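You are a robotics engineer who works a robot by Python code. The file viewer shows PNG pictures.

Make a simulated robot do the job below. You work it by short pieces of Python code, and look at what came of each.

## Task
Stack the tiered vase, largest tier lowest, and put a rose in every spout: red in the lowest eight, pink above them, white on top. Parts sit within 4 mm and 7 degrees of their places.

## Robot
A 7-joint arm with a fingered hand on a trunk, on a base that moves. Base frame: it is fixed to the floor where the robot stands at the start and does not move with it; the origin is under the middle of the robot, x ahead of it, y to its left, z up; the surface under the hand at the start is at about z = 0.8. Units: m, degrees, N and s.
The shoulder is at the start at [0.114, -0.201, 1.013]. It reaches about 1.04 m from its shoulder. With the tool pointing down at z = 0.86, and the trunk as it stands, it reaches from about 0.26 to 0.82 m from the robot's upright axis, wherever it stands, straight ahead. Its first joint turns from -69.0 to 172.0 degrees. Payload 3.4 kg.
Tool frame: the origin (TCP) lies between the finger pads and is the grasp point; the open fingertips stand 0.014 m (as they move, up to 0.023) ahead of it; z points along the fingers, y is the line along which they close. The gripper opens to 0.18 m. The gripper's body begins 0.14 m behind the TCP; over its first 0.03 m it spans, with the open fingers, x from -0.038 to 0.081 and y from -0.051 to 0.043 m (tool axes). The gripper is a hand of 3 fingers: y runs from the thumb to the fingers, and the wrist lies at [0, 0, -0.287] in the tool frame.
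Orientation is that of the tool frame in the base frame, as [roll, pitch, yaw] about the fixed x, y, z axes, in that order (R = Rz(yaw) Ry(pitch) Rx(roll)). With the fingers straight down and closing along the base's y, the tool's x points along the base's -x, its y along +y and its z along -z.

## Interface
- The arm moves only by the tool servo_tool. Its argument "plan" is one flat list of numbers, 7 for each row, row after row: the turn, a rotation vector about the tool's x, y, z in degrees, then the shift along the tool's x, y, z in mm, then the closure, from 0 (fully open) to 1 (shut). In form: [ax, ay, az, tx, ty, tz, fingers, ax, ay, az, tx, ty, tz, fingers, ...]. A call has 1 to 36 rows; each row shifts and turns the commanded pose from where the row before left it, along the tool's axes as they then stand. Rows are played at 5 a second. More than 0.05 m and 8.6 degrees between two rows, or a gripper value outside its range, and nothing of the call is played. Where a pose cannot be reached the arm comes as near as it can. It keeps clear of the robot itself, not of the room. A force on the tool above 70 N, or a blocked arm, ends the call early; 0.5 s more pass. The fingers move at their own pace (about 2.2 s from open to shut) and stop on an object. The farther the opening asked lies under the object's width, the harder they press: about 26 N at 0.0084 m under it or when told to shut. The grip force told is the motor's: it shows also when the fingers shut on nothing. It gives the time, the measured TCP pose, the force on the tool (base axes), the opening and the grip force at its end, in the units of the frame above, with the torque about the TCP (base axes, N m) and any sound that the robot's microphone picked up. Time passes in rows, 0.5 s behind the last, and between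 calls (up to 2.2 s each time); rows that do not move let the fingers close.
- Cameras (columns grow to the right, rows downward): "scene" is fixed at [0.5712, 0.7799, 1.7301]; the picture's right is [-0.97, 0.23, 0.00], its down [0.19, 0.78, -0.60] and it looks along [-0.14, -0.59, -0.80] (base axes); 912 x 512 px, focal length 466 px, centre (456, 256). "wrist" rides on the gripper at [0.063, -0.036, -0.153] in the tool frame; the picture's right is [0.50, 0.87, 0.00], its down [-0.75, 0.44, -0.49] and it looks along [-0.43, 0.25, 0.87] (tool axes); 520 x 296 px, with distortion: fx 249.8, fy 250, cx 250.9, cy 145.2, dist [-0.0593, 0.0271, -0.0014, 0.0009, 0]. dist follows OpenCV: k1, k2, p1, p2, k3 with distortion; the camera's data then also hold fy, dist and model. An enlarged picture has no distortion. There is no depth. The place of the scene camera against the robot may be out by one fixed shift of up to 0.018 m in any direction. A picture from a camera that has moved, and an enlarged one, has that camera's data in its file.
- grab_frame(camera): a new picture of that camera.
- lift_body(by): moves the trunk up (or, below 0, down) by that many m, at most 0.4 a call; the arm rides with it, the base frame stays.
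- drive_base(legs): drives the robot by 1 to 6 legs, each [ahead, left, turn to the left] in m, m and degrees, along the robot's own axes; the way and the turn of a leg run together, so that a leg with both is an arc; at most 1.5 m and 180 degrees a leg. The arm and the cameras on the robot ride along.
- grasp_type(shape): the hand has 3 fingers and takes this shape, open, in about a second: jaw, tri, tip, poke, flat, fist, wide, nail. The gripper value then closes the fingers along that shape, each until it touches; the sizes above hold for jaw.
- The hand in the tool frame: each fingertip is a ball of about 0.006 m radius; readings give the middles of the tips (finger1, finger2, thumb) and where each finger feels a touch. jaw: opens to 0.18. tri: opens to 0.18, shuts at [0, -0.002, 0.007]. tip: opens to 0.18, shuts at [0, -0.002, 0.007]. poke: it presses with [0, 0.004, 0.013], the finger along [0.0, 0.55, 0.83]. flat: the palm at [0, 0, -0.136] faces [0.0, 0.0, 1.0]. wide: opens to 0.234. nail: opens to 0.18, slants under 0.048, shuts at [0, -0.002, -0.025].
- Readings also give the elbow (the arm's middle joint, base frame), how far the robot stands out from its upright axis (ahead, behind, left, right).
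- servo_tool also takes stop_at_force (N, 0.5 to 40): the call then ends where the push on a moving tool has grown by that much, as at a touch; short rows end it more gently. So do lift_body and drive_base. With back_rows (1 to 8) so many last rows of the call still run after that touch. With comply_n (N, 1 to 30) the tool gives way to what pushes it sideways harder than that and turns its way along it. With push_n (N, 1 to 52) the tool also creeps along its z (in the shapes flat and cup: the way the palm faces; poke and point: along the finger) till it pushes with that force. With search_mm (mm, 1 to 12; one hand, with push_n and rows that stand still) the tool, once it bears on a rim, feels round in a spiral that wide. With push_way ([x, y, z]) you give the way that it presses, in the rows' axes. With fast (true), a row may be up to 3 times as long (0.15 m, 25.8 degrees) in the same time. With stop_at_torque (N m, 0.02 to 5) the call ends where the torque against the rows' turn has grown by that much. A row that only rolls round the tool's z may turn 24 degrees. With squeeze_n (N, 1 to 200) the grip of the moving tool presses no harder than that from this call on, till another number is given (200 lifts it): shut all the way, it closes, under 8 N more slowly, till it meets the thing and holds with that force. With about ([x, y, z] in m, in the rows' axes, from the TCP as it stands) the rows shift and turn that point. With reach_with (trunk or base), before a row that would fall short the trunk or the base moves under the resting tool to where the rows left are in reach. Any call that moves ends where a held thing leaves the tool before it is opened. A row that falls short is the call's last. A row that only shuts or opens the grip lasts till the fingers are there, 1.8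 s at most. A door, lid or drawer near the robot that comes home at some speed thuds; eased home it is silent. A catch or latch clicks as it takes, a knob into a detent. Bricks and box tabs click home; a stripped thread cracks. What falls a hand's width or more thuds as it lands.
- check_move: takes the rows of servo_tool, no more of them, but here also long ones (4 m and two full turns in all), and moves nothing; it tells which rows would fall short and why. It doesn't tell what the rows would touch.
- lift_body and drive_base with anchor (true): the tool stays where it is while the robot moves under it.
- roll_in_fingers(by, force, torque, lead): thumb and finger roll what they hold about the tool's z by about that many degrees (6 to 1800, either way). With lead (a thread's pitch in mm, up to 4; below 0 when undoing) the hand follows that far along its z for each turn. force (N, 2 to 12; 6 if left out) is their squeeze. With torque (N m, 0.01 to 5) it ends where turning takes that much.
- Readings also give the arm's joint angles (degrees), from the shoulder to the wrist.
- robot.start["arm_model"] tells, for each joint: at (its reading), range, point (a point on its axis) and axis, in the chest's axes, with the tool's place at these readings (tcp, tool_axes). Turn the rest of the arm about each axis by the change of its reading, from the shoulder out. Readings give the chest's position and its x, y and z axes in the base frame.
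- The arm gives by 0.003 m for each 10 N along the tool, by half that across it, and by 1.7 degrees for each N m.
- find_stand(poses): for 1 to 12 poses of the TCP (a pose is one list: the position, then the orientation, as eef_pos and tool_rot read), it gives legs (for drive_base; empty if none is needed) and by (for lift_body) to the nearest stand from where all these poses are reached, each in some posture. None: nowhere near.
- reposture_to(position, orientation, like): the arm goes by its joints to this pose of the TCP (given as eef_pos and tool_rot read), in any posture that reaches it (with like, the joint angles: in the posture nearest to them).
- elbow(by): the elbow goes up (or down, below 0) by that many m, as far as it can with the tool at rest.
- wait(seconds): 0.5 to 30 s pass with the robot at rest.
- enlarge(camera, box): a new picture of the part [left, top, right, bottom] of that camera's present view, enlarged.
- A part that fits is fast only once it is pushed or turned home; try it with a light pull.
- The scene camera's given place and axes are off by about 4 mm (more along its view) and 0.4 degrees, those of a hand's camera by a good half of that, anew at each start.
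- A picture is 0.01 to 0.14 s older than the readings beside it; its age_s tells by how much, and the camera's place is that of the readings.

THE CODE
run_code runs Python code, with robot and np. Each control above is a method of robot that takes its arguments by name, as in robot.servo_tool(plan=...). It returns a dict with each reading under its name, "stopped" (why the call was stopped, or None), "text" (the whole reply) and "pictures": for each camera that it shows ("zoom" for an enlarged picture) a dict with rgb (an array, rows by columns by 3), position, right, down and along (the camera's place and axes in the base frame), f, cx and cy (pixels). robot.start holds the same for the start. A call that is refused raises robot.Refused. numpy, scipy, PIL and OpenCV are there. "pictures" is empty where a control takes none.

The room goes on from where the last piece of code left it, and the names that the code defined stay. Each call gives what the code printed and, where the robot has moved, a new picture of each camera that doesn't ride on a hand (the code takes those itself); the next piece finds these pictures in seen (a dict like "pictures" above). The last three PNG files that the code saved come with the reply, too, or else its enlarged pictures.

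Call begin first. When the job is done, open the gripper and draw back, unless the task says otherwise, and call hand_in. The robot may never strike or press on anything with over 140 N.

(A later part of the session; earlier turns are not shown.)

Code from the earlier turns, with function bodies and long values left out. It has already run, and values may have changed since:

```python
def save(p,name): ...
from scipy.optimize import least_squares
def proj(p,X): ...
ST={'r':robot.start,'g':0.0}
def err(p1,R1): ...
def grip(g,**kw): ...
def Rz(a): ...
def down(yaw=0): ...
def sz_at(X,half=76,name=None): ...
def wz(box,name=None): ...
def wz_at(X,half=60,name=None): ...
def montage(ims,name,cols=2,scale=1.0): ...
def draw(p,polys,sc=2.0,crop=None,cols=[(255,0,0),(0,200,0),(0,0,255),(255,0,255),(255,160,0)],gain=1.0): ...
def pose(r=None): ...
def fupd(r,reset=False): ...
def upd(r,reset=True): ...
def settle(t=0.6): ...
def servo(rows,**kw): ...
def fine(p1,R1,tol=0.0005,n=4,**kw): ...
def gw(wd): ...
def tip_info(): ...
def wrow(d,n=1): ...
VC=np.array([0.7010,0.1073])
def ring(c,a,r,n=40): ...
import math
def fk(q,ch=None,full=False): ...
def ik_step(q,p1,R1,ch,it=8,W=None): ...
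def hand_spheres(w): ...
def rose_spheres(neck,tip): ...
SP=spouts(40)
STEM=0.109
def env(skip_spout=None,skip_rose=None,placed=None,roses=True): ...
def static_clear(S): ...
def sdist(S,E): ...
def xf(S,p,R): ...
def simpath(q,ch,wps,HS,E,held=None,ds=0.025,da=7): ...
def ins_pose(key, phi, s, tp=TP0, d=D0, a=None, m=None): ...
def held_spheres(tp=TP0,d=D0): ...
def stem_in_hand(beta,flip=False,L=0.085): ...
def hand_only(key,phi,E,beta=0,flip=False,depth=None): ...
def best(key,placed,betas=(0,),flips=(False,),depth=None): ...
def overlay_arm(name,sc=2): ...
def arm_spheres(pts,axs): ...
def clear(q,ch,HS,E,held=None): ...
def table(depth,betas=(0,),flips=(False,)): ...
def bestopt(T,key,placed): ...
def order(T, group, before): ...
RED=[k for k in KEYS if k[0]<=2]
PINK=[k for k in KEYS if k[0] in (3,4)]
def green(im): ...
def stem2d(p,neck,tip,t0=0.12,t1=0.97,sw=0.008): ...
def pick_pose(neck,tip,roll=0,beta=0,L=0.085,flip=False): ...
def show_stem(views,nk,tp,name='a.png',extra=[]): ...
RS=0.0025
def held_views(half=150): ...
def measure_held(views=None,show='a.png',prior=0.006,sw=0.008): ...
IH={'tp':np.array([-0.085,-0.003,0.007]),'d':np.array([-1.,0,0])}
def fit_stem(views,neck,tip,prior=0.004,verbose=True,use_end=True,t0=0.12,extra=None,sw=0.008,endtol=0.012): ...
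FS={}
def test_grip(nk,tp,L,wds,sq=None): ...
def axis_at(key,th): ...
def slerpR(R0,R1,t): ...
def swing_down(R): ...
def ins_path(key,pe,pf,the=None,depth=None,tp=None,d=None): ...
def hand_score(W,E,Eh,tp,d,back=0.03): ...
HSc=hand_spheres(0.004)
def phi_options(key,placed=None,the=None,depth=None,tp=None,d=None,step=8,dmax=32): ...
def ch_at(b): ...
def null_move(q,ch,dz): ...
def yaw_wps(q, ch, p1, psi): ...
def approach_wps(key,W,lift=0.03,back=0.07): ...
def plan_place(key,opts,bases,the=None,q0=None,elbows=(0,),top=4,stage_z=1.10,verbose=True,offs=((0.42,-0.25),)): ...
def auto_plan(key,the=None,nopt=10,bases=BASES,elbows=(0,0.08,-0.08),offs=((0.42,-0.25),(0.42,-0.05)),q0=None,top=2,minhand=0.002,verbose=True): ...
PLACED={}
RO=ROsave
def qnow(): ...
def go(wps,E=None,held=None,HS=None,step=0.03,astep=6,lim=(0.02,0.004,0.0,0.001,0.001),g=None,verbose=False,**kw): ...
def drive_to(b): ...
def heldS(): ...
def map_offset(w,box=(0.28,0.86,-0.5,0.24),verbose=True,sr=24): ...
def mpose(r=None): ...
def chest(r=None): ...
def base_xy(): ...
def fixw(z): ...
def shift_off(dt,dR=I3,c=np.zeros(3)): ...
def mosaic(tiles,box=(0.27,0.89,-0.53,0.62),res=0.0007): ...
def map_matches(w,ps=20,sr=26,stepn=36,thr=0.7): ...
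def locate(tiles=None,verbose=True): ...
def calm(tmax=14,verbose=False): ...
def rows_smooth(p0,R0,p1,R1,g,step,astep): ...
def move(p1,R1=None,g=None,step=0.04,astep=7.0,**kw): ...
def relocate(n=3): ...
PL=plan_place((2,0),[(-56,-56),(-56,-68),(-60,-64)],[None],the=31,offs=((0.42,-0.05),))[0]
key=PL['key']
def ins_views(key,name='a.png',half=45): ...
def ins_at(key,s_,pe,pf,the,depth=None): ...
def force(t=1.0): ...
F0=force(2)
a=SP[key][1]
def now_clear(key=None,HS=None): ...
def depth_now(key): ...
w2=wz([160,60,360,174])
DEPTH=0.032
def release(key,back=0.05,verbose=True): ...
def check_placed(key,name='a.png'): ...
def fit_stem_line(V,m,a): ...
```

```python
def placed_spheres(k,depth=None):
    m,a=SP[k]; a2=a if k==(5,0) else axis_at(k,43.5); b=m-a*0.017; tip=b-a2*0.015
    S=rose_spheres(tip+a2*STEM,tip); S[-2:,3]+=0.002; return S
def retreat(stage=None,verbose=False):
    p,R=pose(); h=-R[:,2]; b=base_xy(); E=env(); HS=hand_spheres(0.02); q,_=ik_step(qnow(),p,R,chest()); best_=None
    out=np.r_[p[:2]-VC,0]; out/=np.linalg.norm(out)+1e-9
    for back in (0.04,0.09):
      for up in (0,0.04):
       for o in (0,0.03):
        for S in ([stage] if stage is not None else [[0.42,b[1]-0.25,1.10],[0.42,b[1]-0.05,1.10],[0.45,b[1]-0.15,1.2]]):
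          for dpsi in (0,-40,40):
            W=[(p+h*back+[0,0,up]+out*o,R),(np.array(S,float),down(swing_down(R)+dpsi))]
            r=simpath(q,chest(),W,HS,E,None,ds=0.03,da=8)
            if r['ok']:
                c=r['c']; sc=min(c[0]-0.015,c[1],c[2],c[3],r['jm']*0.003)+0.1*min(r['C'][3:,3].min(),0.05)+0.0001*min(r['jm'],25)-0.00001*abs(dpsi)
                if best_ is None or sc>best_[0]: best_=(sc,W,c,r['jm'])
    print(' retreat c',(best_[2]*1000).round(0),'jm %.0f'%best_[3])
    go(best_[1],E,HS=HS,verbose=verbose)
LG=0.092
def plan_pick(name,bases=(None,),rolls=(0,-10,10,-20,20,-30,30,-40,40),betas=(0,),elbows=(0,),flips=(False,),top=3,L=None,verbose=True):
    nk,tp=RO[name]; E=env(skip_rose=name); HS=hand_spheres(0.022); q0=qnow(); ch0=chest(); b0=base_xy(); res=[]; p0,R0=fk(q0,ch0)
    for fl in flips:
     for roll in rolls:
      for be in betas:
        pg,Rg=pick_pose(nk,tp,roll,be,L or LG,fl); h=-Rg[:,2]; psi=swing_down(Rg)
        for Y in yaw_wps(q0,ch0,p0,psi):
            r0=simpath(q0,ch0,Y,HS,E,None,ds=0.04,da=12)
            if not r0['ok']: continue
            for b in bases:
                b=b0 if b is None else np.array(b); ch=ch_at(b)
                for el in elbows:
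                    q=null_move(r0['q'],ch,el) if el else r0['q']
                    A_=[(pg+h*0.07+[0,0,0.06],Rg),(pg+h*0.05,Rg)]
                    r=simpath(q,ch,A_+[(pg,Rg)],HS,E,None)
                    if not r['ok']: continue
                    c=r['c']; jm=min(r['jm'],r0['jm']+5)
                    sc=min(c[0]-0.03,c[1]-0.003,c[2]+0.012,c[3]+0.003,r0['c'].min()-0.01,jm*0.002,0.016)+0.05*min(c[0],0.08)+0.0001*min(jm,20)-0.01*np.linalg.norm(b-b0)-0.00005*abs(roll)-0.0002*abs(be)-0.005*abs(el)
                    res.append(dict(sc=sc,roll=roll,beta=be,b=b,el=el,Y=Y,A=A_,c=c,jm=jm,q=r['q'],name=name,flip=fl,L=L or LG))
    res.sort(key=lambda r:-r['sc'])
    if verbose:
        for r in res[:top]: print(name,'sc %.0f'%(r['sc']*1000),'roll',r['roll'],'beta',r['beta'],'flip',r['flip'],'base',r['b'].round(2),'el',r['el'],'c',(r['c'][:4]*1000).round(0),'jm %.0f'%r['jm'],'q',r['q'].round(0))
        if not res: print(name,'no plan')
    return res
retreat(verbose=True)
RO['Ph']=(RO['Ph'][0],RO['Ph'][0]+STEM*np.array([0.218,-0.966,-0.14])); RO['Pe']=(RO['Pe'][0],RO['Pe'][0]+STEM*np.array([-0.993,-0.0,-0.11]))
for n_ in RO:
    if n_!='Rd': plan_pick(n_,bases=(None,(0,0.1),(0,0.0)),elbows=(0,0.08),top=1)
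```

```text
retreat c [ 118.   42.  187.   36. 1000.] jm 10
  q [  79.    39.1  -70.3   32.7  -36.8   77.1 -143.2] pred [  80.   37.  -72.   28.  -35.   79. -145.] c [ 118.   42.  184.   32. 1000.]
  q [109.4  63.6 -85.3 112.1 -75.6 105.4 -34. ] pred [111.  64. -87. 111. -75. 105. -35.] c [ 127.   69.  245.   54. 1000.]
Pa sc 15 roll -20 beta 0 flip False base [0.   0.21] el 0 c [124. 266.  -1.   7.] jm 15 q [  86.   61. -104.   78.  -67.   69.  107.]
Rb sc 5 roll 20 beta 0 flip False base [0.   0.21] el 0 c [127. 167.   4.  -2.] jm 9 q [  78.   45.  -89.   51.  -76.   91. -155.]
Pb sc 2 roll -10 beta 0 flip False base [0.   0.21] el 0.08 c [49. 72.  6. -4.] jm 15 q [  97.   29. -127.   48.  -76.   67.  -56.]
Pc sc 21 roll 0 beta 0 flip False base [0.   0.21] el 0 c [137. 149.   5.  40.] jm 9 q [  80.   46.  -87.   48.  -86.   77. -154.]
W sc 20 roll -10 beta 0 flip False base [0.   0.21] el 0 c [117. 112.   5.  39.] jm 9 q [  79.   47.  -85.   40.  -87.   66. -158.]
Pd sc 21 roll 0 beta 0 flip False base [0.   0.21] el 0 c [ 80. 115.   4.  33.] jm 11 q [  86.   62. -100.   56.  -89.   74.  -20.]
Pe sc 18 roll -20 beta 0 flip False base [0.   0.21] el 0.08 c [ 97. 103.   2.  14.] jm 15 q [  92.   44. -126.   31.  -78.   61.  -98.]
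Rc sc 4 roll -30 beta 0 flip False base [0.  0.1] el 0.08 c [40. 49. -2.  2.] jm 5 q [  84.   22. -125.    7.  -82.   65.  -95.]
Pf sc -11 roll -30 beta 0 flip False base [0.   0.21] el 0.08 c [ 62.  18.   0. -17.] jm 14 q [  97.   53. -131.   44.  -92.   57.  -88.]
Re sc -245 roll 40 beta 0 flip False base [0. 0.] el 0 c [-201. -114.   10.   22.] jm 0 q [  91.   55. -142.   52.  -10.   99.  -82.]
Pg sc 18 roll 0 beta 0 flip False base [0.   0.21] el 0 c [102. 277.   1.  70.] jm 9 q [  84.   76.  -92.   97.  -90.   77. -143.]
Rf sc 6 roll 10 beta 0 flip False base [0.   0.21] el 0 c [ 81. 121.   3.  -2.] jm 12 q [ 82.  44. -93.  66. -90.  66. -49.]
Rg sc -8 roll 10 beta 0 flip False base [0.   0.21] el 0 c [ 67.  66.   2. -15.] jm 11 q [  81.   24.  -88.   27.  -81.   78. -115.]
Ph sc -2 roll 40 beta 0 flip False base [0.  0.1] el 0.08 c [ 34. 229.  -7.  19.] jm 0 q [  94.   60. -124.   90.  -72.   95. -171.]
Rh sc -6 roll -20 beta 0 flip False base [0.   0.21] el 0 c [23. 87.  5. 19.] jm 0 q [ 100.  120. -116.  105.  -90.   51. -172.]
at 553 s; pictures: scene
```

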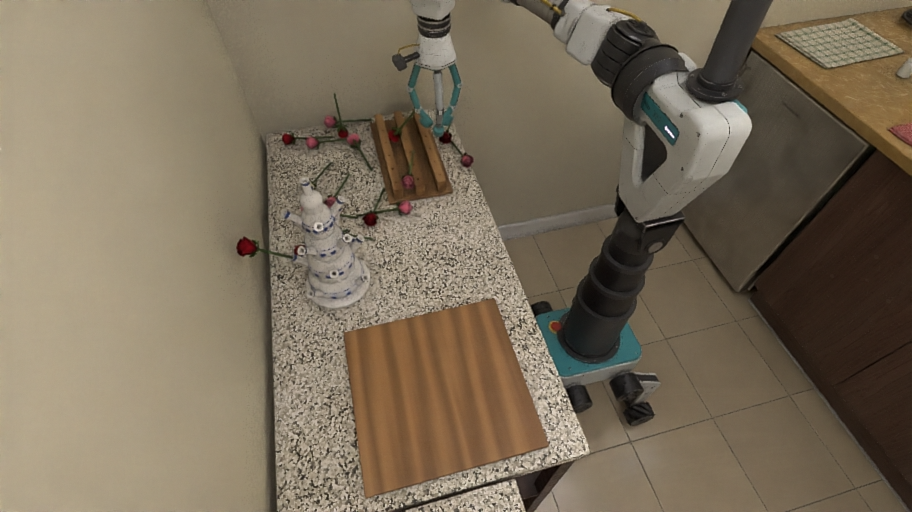

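```python
def pick_clear(name,roll,beta=0,L=LG,flip=False,w_=0.022):
    nk,tp=RO[name]; pg,Rg=pick_pose(nk,tp,roll,beta,L,flip); HS=np.vstack([hand_spheres(w_),[[0,0,-0.287,0.058]]])
    H=np.vstack([xf(HS,pg-Rg[:,2]*b,Rg) for b in (0,0.01,0.025,0.05)]); wl,tb=static_clear(H)
    o={'wall':wl.min(),'table':tb.min(),'vase':sdist(H,env(roses=False))}
    for n_,(a_,b_) in RO.items():
        if n_!=name:
            d=sdist(H,rose_spheres(a_,b_))
            if d<0.015: o[n_]=d
    return {k:int(round(v*1000)) for k,v in o.items()}
for n_ in ('Rg','Rf'):
    for roll in (-30,-20,-10,0,10,20,30): print(n_,roll,pick_clear(n_,roll),pick_clear(n_,roll,flip=True))
DEPTH=0.032
def stem_in_hand(beta,flip=False,L=0.0935):
    sx=1 if flip else -1; d=np.array([sx*math.cos(math.radians(beta)),0,math.sin(math.radians(beta))])
    return np.array([0,-0.0016,0.0095])+d*L,d
T=table(0.032); rem=[k for k in RED if k not in PLACED]
for k,o in order(T,rem,list(PLACED))+order(T,PINK,RED)+order(T,[(5,0)],RED+PINK): print('  ',k,'%.0f mm phi %d'%(o[0]*1000,o[1]),end=';')
print()
for k in rem: print(k,'last:',bestopt(T,k,[x for x in RED if x!=k]))
```

```text
Rg -30 {'wall': 93, 'table': -1, 'vase': -51, 'Rf': -4} {'wall': 37, 'table': -1, 'vase': 36, 'Rf': 5}
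Rg -20 {'wall': 87, 'table': 1, 'vase': -32, 'Rf': -6} {'wall': 61, 'table': 1, 'vase': 28, 'Rf': 5}
Rg -10 {'wall': 81, 'table': 3, 'vase': -26, 'Rf': -8} {'wall': 85, 'table': 3, 'vase': 19, 'Rf': 5}
Rg 0 {'wall': 75, 'table': 4, 'vase': -13, 'Rf': -12} {'wall': 101, 'table': 4, 'vase': 9, 'Rf': 6}
Rg 10 {'wall': 66, 'table': 2, 'vase': 3, 'Rf': -15} {'wall': 105, 'table': 2, 'vase': -18, 'Rf': 6}
Rg 20 {'wall': 51, 'table': 0, 'vase': 20, 'Rf': -17} {'wall': 109, 'table': 0, 'vase': -36, 'Rf': 7}
Rg 30 {'wall': 34, 'table': -1, 'vase': 34, 'Rf': -20} {'wall': 112, 'table': -1, 'vase': -50, 'Rf': 9}
Rf -30 {'wall': 73, 'table': 0, 'vase': -67, 'Rg': 1} {'wall': 149, 'table': 0, 'vase': 44, 'Rg': -3}
Rf -20 {'wall': 87, 'table': 2, 'vase': -44, 'Rg': 2} {'wall': 144, 'table': 2, 'vase': 35, 'Rg': -1}
Rf -10 {'wall': 98, 'table': 5, 'vase': -10, 'Rg': 2} {'wall': 139, 'table': 5, 'vase': 24, 'Rg': 0}
Rf 0 {'wall': 110, 'table': 5, 'vase': 3, 'Rg': 0} {'wall': 133, 'table': 5, 'vase': 12, 'Rg': -2}
Rf 10 {'wall': 121, 'table': 3, 'vase': 18, 'Rg': -2} {'wall': 128, 'table': 3, 'vase': -9, 'Rg': -4}
Rf 20 {'wall': 131, 'table': 1, 'vase': 34, 'Rg': -3} {'wall': 123, 'table': 1, 'vase': -50, 'Rg': -6}
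Rf 30 {'wall': 141, 'table': -1, 'vase': 47, 'Rb': 12, 'Rg': -4} {'wall': 105, 'table': -1, 'vase': -61, 'Rg': -7}
   (1, 3) 24 mm phi -92;   (2, 3) 30 mm phi -100;   (1, 2) 25 mm phi -92;   (2, 2) 34 mm phi -108;   (2, 1) 36 mm phi 108;   (1, 1) 12 mm phi 92;   (1, 0) 18 mm phi 92;   (3, 0) 10 mm phi 92;   (3, 3) 15 mm phi -48;   (3, 2) 15 mm phi -48;   (3, 1) 10 mm phi 92;   (4, 2) 31 mm phi -44;   (4, 1) 22 mm phi -12;   (4, 0) 31 mm phi -44;   (4, 3) 27 mm phi -16;   (5, 0) 34 mm phi -48;
(1, 0) last: (np.float64(0.017932323461946426), 92, 0, False)
(1, 1) last: (np.float64(0.011906240739170399), 92, 0, False)
(1, 2) last: (np.float64(0.00703913884035052), -100, 0, False)
(1, 3) last: (np.float64(0.00703913884035052), -100, 0, False)
(2, 1) last: (np.float64(0.00784804444302218), 88, 0, False)
(2, 2) last: (np.float64(0.007848044443022166), 88, 0, False)
(2, 3) last: (np.float64(0.000621446619345177), -104, 0, False)
at 553 s; pictures: none, as the robot has not moved
```

```python
def do_elbow(el):
    if el: r=upd(robot.elbow(by=float(el))); calm()
def drive_to(b):
    x,y,h=ST['r']['robot x, y, heading']; d=np.array(b)-[x,y]
    if np.linalg.norm(d)<0.025: return
    Rm=Rz(-h)[:2,:2]
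    if d[0]<-0.02: legs=[[*(Rm@[d[0],0]),0],[*(Rm@[0,d[1]]),-h]]
    elif d[0]>0.02: legs=[[*(Rm@[0,d[1]]),0],[*(Rm@[d[0],0]),-h]]
    else: legs=[[*(Rm@d),-h]]
    legs=[[float(v) for v in l] for l in legs if np.hypot(l[0],l[1])>0.005]
    r=upd(robot.drive_base(legs=legs)); upd(robot.wait(seconds=7.0)); calm(); fupd(ST['r'],True); print(' base',ST['r']['robot x, y, heading'],r['stopped'])
HSp=hand_spheres(0.022)
def small(v,polys=[],w_=520,crop=None):
    sc=w_/(v['rgb'].shape[1] if crop is None else crop[2]-crop[0]); return draw(v,polys,sc,crop=crop,gain=1.15)
def stem_polys(nk,tp):
    d=(tp-nk)/np.linalg.norm(tp-nk); return [np.array([nk,tp]),ring(tp,d,RS),ring(nk,d,RS)]
def hover(PK,prior=0.004,sw=0.008):
    name=PK['name']; E=env(skip_rose=name)
    if ST['g']!=gw(0.022): grip(gw(0.022))
    go(PK['Y'],E,HS=HSp); drive_to(PK['b']); do_elbow(PK['el']); go(PK['A'],E,HS=HSp); calm()
    nk,tp=RO[name]; c=(nk+tp)/2; V=[wz_at(c,130),sz_at(c)]
    nk,tp=fit_stem(V,nk,tp,prior=prior,sw=sw); RO[name]=(nk,tp)
    return [small(v,stem_polys(nk,tp)) for v in V]
def grab(PK,dz=0.0,lift=0.02,wd=0.004):
    name=PK['name']; nk,tp=RO[name]; L=PK['L']; pg,Rg=pick_pose(nk,tp,PK['roll'],PK['beta'],L,PK['flip']); h=-Rg[:,2]; pg=pg+h*dz
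    move(pg+h*0.012,Rg,step=0.01); calm(); fine(pg+h*0.010,Rg)
    r=move(pg,Rg,step=0.003,stop_at_force=3.0)
    if r['stopped']: raise RuntimeError('touched something')
    calm(); e,_=err(pg,Rg)
    if np.linalg.norm(e)>0.9: move(pg,Rg); calm()
    grip(gw(0.013)); grip(gw(wd)); settle(0.7); tip_info()
    p,R=pose(); d=R.T@(tp-nk)/STEM; IH.update(tp=np.array([0,-0.0016,0.0095])+d*(L+0.001),d=d)
    r=move(p+[0,0,lift],R,step=0.005); calm(); tip_info()
    return held_check()
def held_check(two=True):
    p,R=pose(); tp_=p+R@IH['tp']; nk_=tp_-R@IH['d']*STEM; V=[wz([90,60,350,250]),sz_at((nk_+tp_)/2)]
    Lg=-IH['tp'][0]/IH['d'][0]*-1
    def ex(a,b):
        a=R.T@(a-p); b=R.T@(b-p); g=a+(b-a)*(0-a[0])/(b[0]-a[0]); return np.r_[(g[1:]-[-0.0016,0.009])/0.0012,(np.linalg.norm(b-g)-abs(Lg))/0.0015]
    nk_,tp_=fit_stem(V if two else V[:1],nk_,tp_,prior=0.012,t0=0.35,extra=ex,sw=0.012,verbose=False)
    old=IH['tp'].copy(); IH['tp']=R.T@(tp_-p); IH['d']=R.T@(tp_-nk_)/STEM
    print(' in hand tip',(IH['tp']*1000).round(1),'d',IH['d'].round(3),'change',((IH['tp']-old)*1000).round(1),FS)
    return [small(v,stem_polys(nk_,tp_)) for v in V]
PK=plan_pick('Rf',rolls=(5,10),top=1)[0]
ims=hover(PK); ims+=grab(PK,dz=0.001); montage(ims,'a.png')
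```

```text
Rf sc 6 roll 10 beta 0 flip False base [0.   0.21] el 0 c [ 81. 121.   3.  -2.] jm 12 q [ 82.  44. -93.  66. -90.  66. -49.]
stem neck [ 0.7067 -0.0397  0.8166] tip [ 0.605  -0.0029  0.8029] az 160.1 el -7.2 views [(37, 4.9, True), (13, 4.5, True)] cost 0.2 moved [-0.   0.1 -0.2]
 tips [[5.2, 3.9, 5.9], [-4.9, 4.1, 6.4], [0.2, -8.0, 6.2]] touch [None, None, [-0.0001, -0.0054, 0.0096]] w 0.0069 gf 5.3
  >> stopped in row 7: the held thing left the tool; the commanded pose is now the measured one
 tips [[6.9, 4.2, 7.5], [-7.4, 4.5, 7.3], [-0.4, -8.3, 7.4]] touch None w 0.0044 gf 0.1
 in hand tip [-96.6  -2.7  20.9] d [-0.998 -0.022  0.05 ] change [-3.6 -1.1 11.6] {'n': 2, 'cost': np.float64(10.146156747618463), 'ends': 2}
at 596 s; pictures: scene, a.png
```

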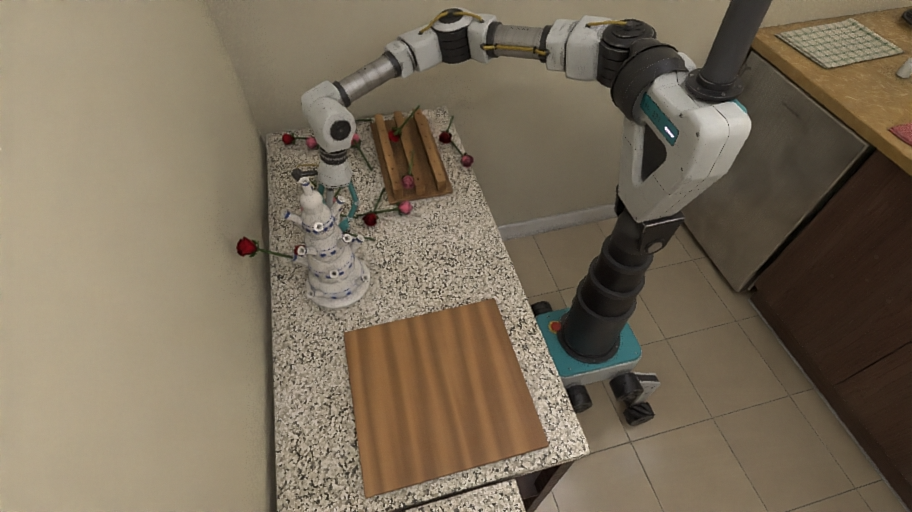

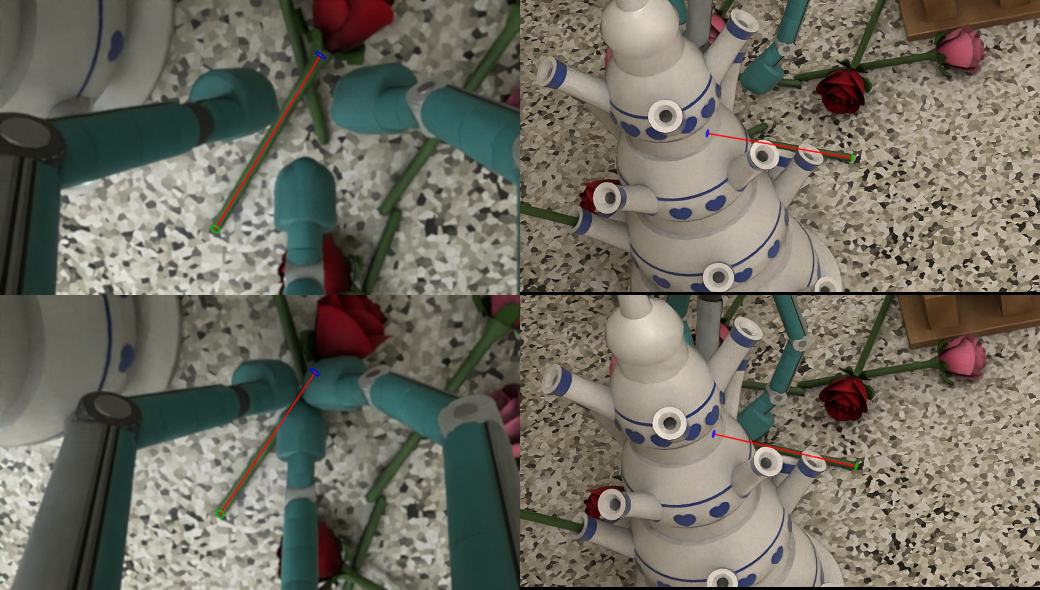

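```python
grip(gw(0.022)); p,R=pose(); move(p-R[:,2]*0.04,R,step=0.01); calm()
nk,tp=RO['Rf']; V=[wz_at((nk+tp)/2,130),sz_at((nk+tp)/2)]; RO['Rf']=fit_stem(V,nk,tp)
go([(pose()[0]+[-0.06,-0.06,0.10],pose()[1])],HS=HSp); go([(np.array([0.5,-0.08,1.03]),down(160))],HS=HSp)
PK=plan_pick('Rg',rolls=(-10,-20),flips=(True,),top=2)[0]
ims=hover(PK); montage(ims,'a.png')
```

```text
stem neck [ 0.7038 -0.0438  0.8161] tip [ 0.6042 -0.0017  0.8025] az 157.1 el -7.2 views [(38, 5.0, True), (18, 4.5, True)] cost 1.0 moved [-0.9  1.2 -0.4]
Rg sc 20 roll -10 beta 0 flip True base [0.   0.21] el 0 c [62. 90.  3. 13.] jm 18 q [ 81.  25. -90.  29. -79.  77.  66.]
stem neck [ 0.7622 -0.0031  0.8146] tip [ 0.6662 -0.0532  0.8025] az -152.5 el -6.3 views [(28, 5.2, False), (5, 4.8, True)] cost 0.8 moved [ 0.9 -4.7 -0.5]
at 623 s; pictures: scene, a.png
```

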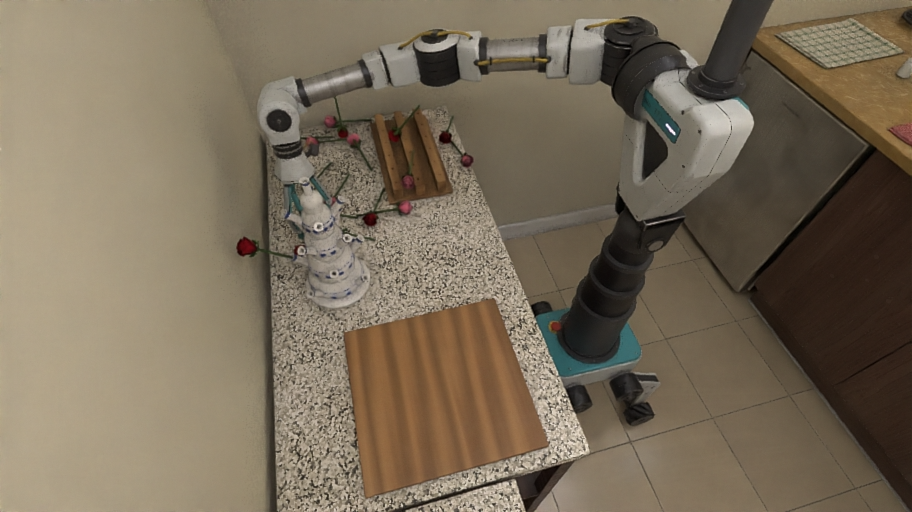

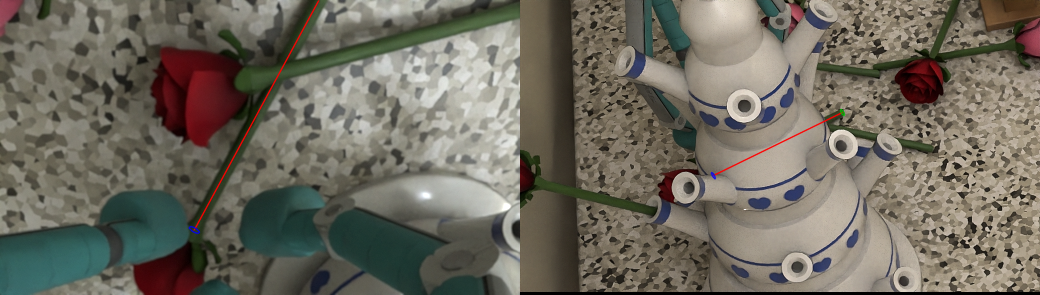

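```python
def descend(PK,dz=-0.001):
    name=PK['name']; nk,tp=RO[name]; L=PK['L']; pg,Rg=pick_pose(nk,tp,PK['roll'],PK['beta'],L,PK['flip']); h=-Rg[:,2]; pg=pg+h*dz
    move(pg+h*0.012,Rg,step=0.01); calm(); fine(pg+h*0.010,Rg)
    r=move(pg,Rg,step=0.003,stop_at_force=3.0)
    if r['stopped']: raise RuntimeError('touched something')
    calm(); e,_=err(pg,Rg)
    if np.linalg.norm(e)>0.9: move(pg,Rg); calm()
    p,R=pose(); d=R.T@(tp-nk)/STEM; IH.update(tp=np.array([0,-0.0016,0.0085])+d*(L+0.001),d=d)
descend(PK); ims=[wz([160,60,360,174])]
for wd_ in (0.013,0.009,0.004):
    grip(gw(wd_)); settle(0.7); print(wd_,end=''); tip_info(); ims.append(wz([160,60,360,174]))
settle(2); tip_info()
montage(ims,'a.png')
```

```text
0.013 tips [[8.1, 5.5, 5.7], [-8.4, 7.0, 6.0], [-0.7, -9.8, 6.6]] touch [[0.0085, -0.0002, 0.0044], [-0.01, 0.0003, 0.0048], [0.0007, -0.005, 0.0049]] w 0.0112 gf 1.2
0.009 tips [[7.4, 4.5, 6.6], [-8.4, 4.9, 7.0], [0.2, -8.7, 6.9]] touch None w 0.0085 gf 1.3
0.004 tips [[6.2, 3.2, 7.4], [-6.4, 2.7, 7.2], [-0.3, -6.0, 7.0]] touch None w 0.0028 gf 1.0
 tips [[4.1, 3.7, 6.2], [-5.4, 2.5, 6.3], [-0.6, -6.4, 6.3]] touch None w 0.0035 gf 1.5
at 645 s; pictures: scene, a.png
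```

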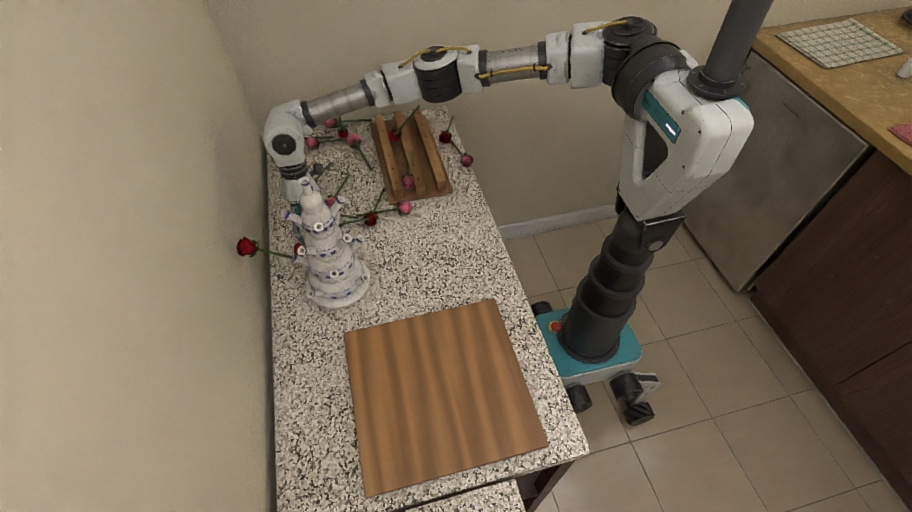

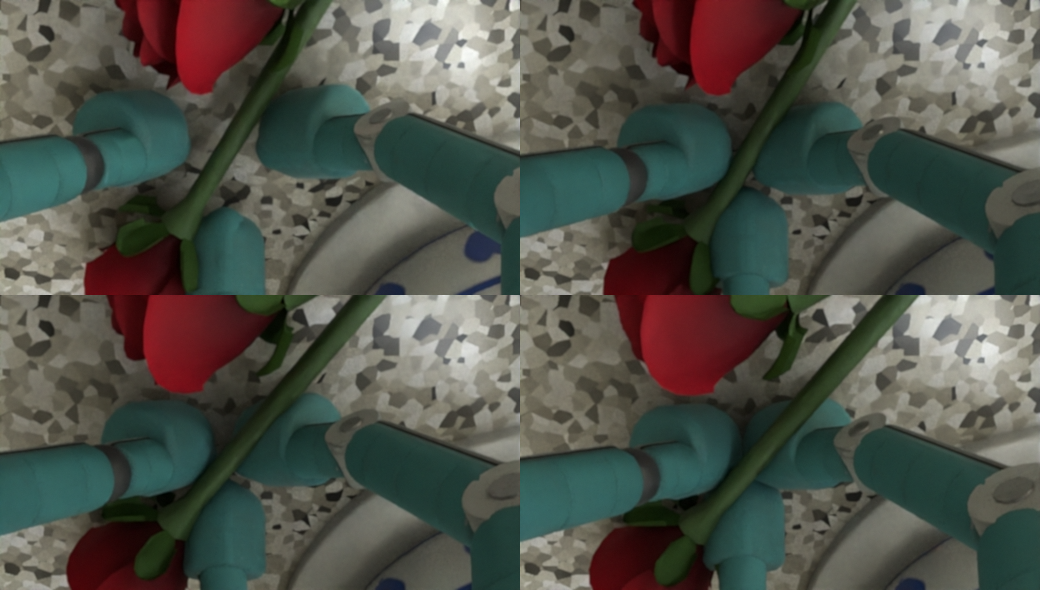

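```python
grip(gw(0.024)); settle(1); p,R=pose(); move(p-R[:,2]*0.04,R,step=0.008); calm()
nk,tp=RO['Rg']; V=[wz([150,0,410,200]),sz_at((nk+tp)/2)]; RO['Rg']=fit_stem(V,nk,tp,prior=0.006,sw=0.012)
RO['Rf']=fit_stem(V,*RO['Rf'],prior=0.006,sw=0.012)
montage([small(v,stem_polys(*RO['Rg'])+stem_polys(*RO['Rf']),700) for v in V],'a.png')
```

```text
stem neck [ 0.763  -0.003   0.8146] tip [ 0.6625 -0.0441  0.805 ] az -157.7 el -5.0 views [(28, 4.8, False)] cost 1.2 moved [-3.6  9.1  2.5]
stem neck [ 0.6975 -0.0473  0.8148] tip [ 0.5929 -0.0187  0.8037] az 164.7 el -5.9 views [(15, 5.2, False), (33, 4.9, True)] cost 4.1 moved [-11.3 -17.    1.2]
at 652 s; pictures: scene, a.png
```

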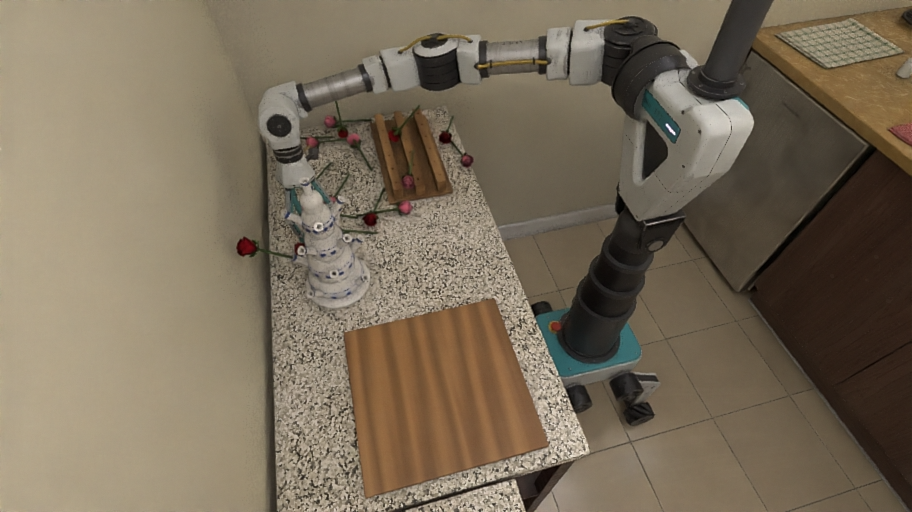

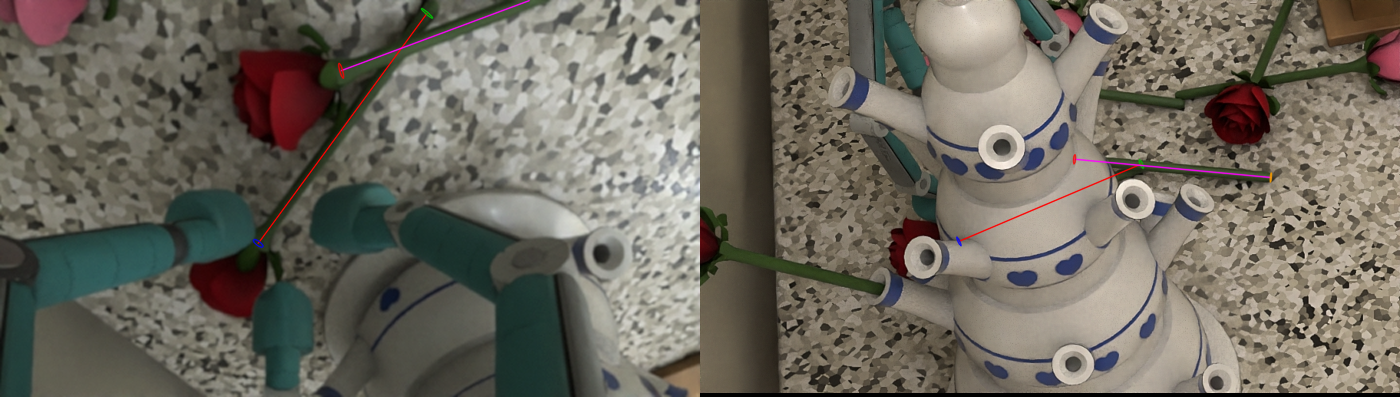

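```python
def feel_z():
    zs=[]
    for i in range(2):
        r=settle(0.5); zs+=[t[2] for t in (r.get('touch') or []) if t]
    return np.mean(zs) if zs else None
def pinch(target=0.0087,tol=0.0008,wl=0.0115,wd=0.004):
    for i in range(3):
        grip(gw(wl)); z=feel_z(); print(' feel z',None if z is None else round(z*1000,1),end=';'); tip_info()
        if z is None or abs(z-target)<tol: break
        grip(gw(0.018)); servo([[0,0,0,0,0,float(np.clip((z-target)*1000*1.2,-3,3))/2,ST['g']]]*2); calm()
    grip(gw(wd)); settle(1.0); tip_info()
descend(PK,dz=0.0015); pinch(); w1=wz([160,60,360,174]); save(w1,'a.png')
```

```text
feel z 7.1; tips [[5.6, 3.6, 5.9], [-6.5, 3.6, 4.6], [-0.7, -10.2, 5.8]] touch [[0.0038, 0.0011, 0.0062], [-0.005, 0.0003, 0.0069], [-0.0004, -0.0058, 0.008]] w 0.0109 gf 1.9
 feel z 8.9; tips [[7.5, 4.8, 6.8], [-7.3, 4.9, 7.2], [0.4, -12.5, 6.9]] touch None w 0.0118 gf 0.3
 tips [[4.3, 3.2, 6.4], [-5.1, 3.2, 5.0], [-1.1, -9.3, 5.7]] touch [None, None, [0.0, -0.0051, 0.0092]] w 0.0088 gf 4.9
at 686 s; pictures: scene, a.png
```

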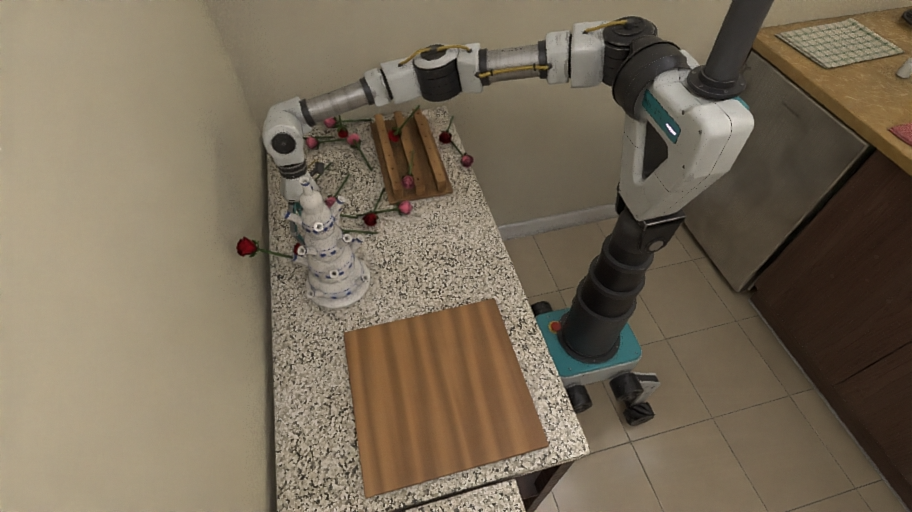

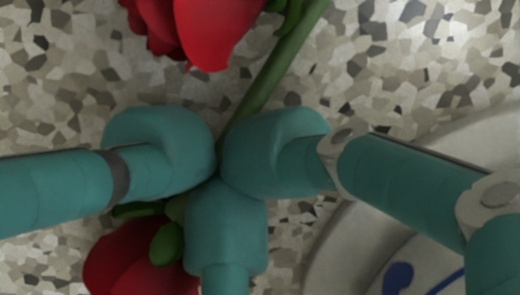

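```python
r=grip(1.0); settle(1.0); tip_info(); print(r['text'].split('\n')[-1]); ims=[wz([160,60,360,174])]
r=move(pose()[0]+[0,0,0.006],step=0.002); calm(); tip_info(); ims.append(wz([160,60,360,174])); montage(ims,'a.png')
```

```text
tips [[4.3, 3.2, 6.4], [-5.1, 3.2, 5.0], [-1.1, -9.3, 5.7]] touch [None, None, [0.0005, -0.0051, 0.0092]] w 0.0088 gf 4.5
chest axes: [[0.999, 0.0073, -0.045], [-0.0072, 1.0, 0.0041], [0.045, -0.0038, 0.999]]
 tips [[4.3, 3.2, 6.4], [-5.1, 3.2, 5.0], [-1.1, -9.3, 5.7]] touch [None, None, [-0.0004, -0.0045, 0.0088]] w 0.008 gf 5.4
at 692 s; pictures: scene, a.png
```

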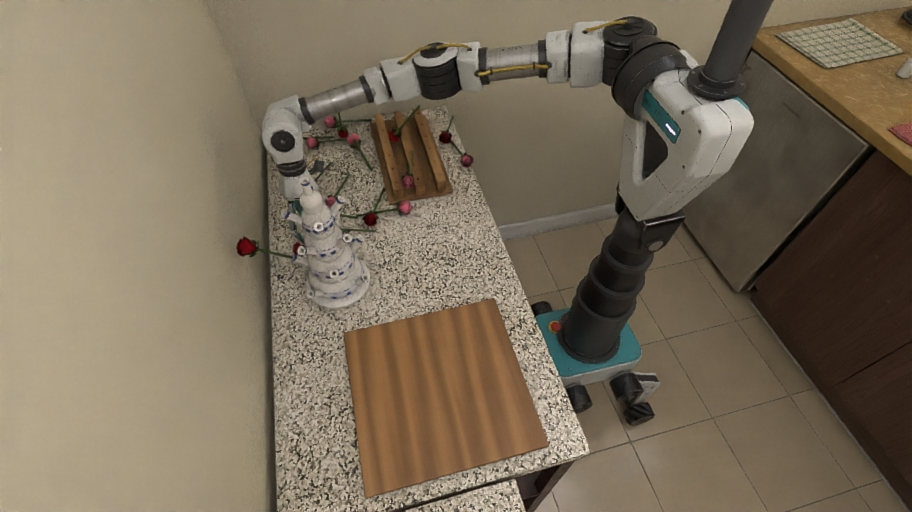

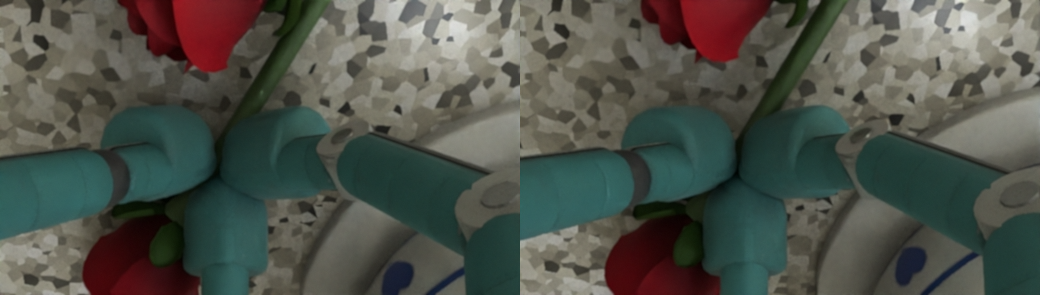

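```python
nk,tp=RO.pop('Rg'); d=(tp-nk)/STEM; dh=np.r_[d[:2],0]; dh/=np.linalg.norm(dh)
p,R=pose(); servo(wrow([0,0,-3],3))
E=env(roses=False)
go([(p-dh*0.024+[0,-0.003,-0.003],R)],E,step=0.004); calm(); tip_info()
p,R=pose(); go([(p+[0,0,0.015],R)],E,step=0.004); calm(); tip_info(); ims=[wz([160,60,360,174]),wz([200,0,460,148])]
montage(ims,'a.png')
```

```text
tips [[4.3, 3.2, 6.4], [-5.1, 3.2, 5.0], [-1.1, -9.3, 5.7]] touch [None, None, [0.0005, -0.0049, 0.0089]] w 0.0079 gf 5.4
  q [ 82.4  18.2 -86.6  17.3 -82.   80.3  64.8] pred [ 82.  14. -86.   8. -81.  81.  59.] c [  58.   64.   25.   29. 1000.]
 tips [[4.3, 3.2, 6.4], [-5.1, 3.2, 5.0], [-1.1, -9.3, 5.7]] touch [None, None, [-0.0003, -0.0058, 0.0089]] w 0.0079 gf 5.5
at 704 s; pictures: scene, a.png
```

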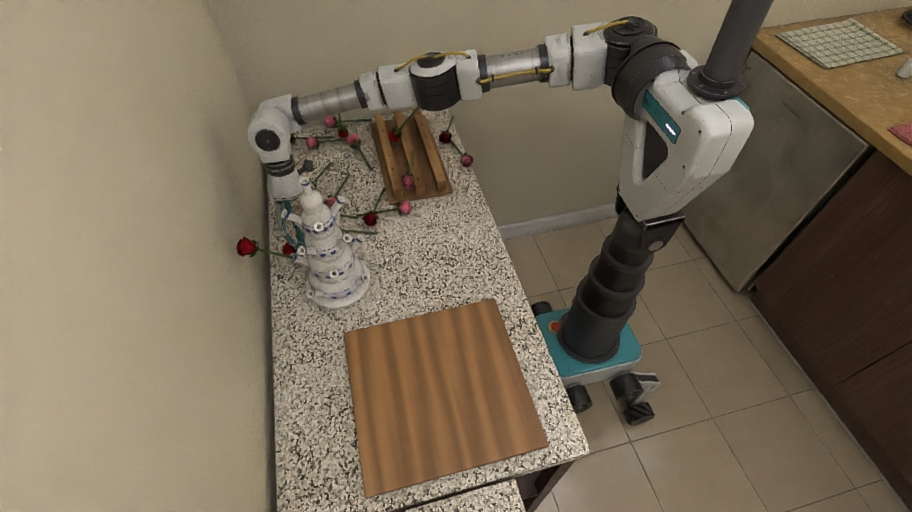

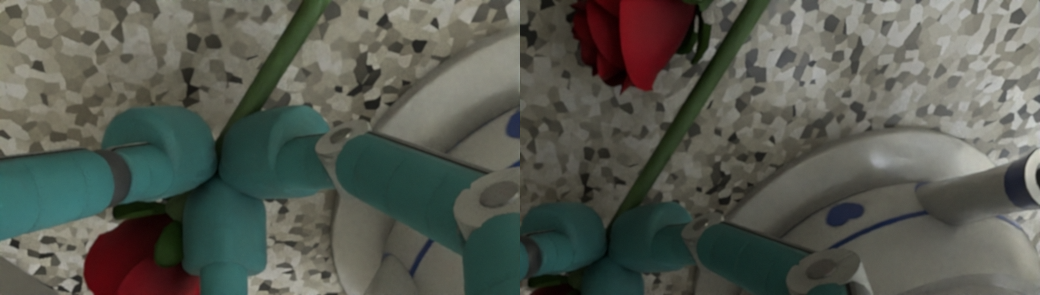

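```python
def lay_down(name,xy,R=None):
    p,R0=pose(); R=R0 if R is None else R
    # height so that neck and tip come to their lying heights
    tp_=R@IH['tp']; nk_=tp_-R@IH['d']*STEM; z=max(0.803-tp_[2],0.8155-nk_[2])
    go([(np.r_[xy,z+0.012],R)],env(),step=0.01); calm()
    r=move(np.r_[xy,z],R,step=0.002,stop_at_force=2.5); p,R=pose()
    tp_=p+R@IH['tp']; RO[name]=(tp_-R@IH['d']*STEM,tp_)
    grip(gw(0.024)); settle(0.7); move(p-R[:,2]*0.05,R,step=0.008); calm()
    nk,tp=RO[name]; V=[wz([130,0,420,240]),sz_at((nk+tp)/2)]; RO[name]=fit_stem(V,nk,tp,prior=0.008,sw=0.012,endtol=0.02)
    return [small(v,stem_polys(*RO[name])) for v in V]
p,R=pose()
go([(p+[-0.005,-0.035,0.04],R),(np.array([0.62,-0.09,0.885]),R),(np.array([0.50,0.07,0.885]),R)],env(),heldS(),step=0.015); tip_info()
ims=lay_down('Rg',[0.50,0.07]); montage(ims,'a.png')
```

```text
tips [[4.3, 3.2, 6.4], [-5.1, 3.2, 5.0], [0.3, -7.3, 5.2]] touch [None, None, [-0.0002, -0.0055, 0.0087]] w 0.0083 gf 4.8
  >> stopped in row 11: the force on the tool changed by as much as was asked; the commanded pose now lies on the row's line, as far along as the tool got
stem neck [0.5166 0.073  0.815 ] tip [0.4152 0.035  0.8025] az -159.5 el -6.6 views [(35, 4.5, False), (40, 4.6, True)] cost 0.7 moved [ 0.8 -0.3 -6.2]
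at 733 s; pictures: scene, a.png
```

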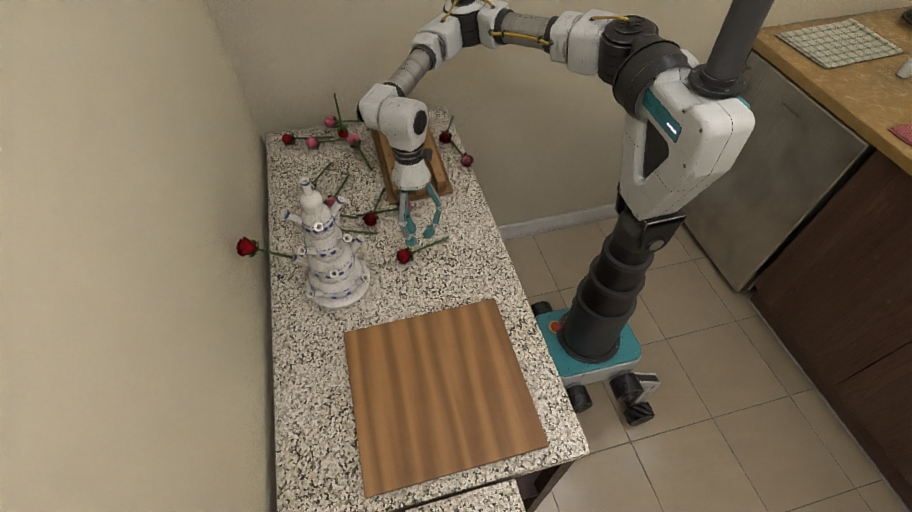

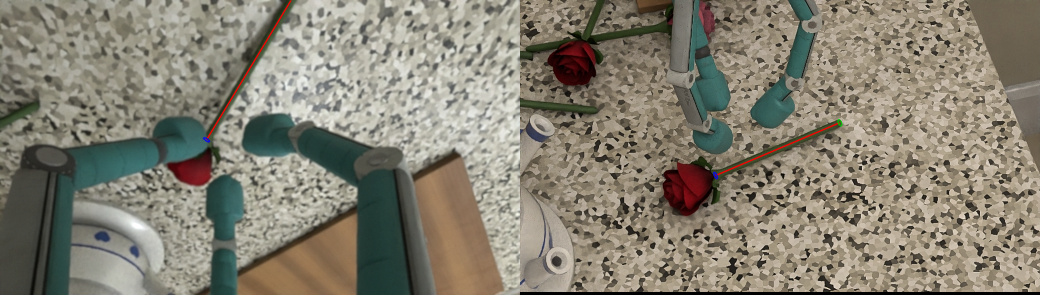

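```python
go([(pose()[0]+[-0.03,0,0.10],down(20))],HS=HSp)
PK=plan_pick('Rg',rolls=(0,),top=1)[0]; ims=hover(PK)
def trial(target,mode):
    for i in range(3):
        grip(gw(0.0115)); z=feel_z(); print(' feel z',None if z is None else round(z*1000,1),end=';')
        grip(gw(0.020))
        if z is None or abs(z-target)<0.0005: break
        servo([[0,0,0,0,0,float(np.clip((z-target)*1000*1.1,-3,3))/2,ST['g']]]*2); calm()
    for w_ in mode: grip(gw(w_)); settle(0.7)
    tip_info(); p,R=pose()
    r=move(p+[0,0,0.012],R,step=0.004); calm(); tip_info(); im=held_check()
    return im
descend(PK,dz=0.001); ims=trial(0.0078,[0.0]); montage(ims,'a.png')
```

```text
Rg sc 22 roll 0 beta 0 flip False base [0.   0.21] el 0 c [ 87. 320.   4.  77.] jm 25 q [  79.   48.  -93.  104. -105.   75.  -53.]
stem neck [0.5168 0.0729 0.8152] tip [0.4155 0.0351 0.8021] az -159.5 el -6.9 views [(36, 5.3, True), (40, 4.6, True)] cost 0.7 moved [ 0.3  0.  -0.4]
 feel z None; tips [[3.2, 1.6, 6.5], [-3.0, 2.0, 5.3], [0.1, -5.1, 4.3]] touch [None, None, [-0.0001, -0.0066, 0.0098]] w 0.0043 gf 26.5
 tips [[3.2, 1.6, 6.5], [-3.0, 2.0, 5.3], [0.1, -5.1, 4.3]] touch [None, None, [0.0002, -0.0063, 0.0097]] w 0.0042 gf 26.0
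 in hand tip [-93.   -5.5  10. ] d [-1.    -0.018  0.008] change [-0.  -3.8  1.5] {'n': 2, 'cost': np.float64(1.7061661880466168), 'ends': 2}
at 783 s; pictures: scene, a.png
```

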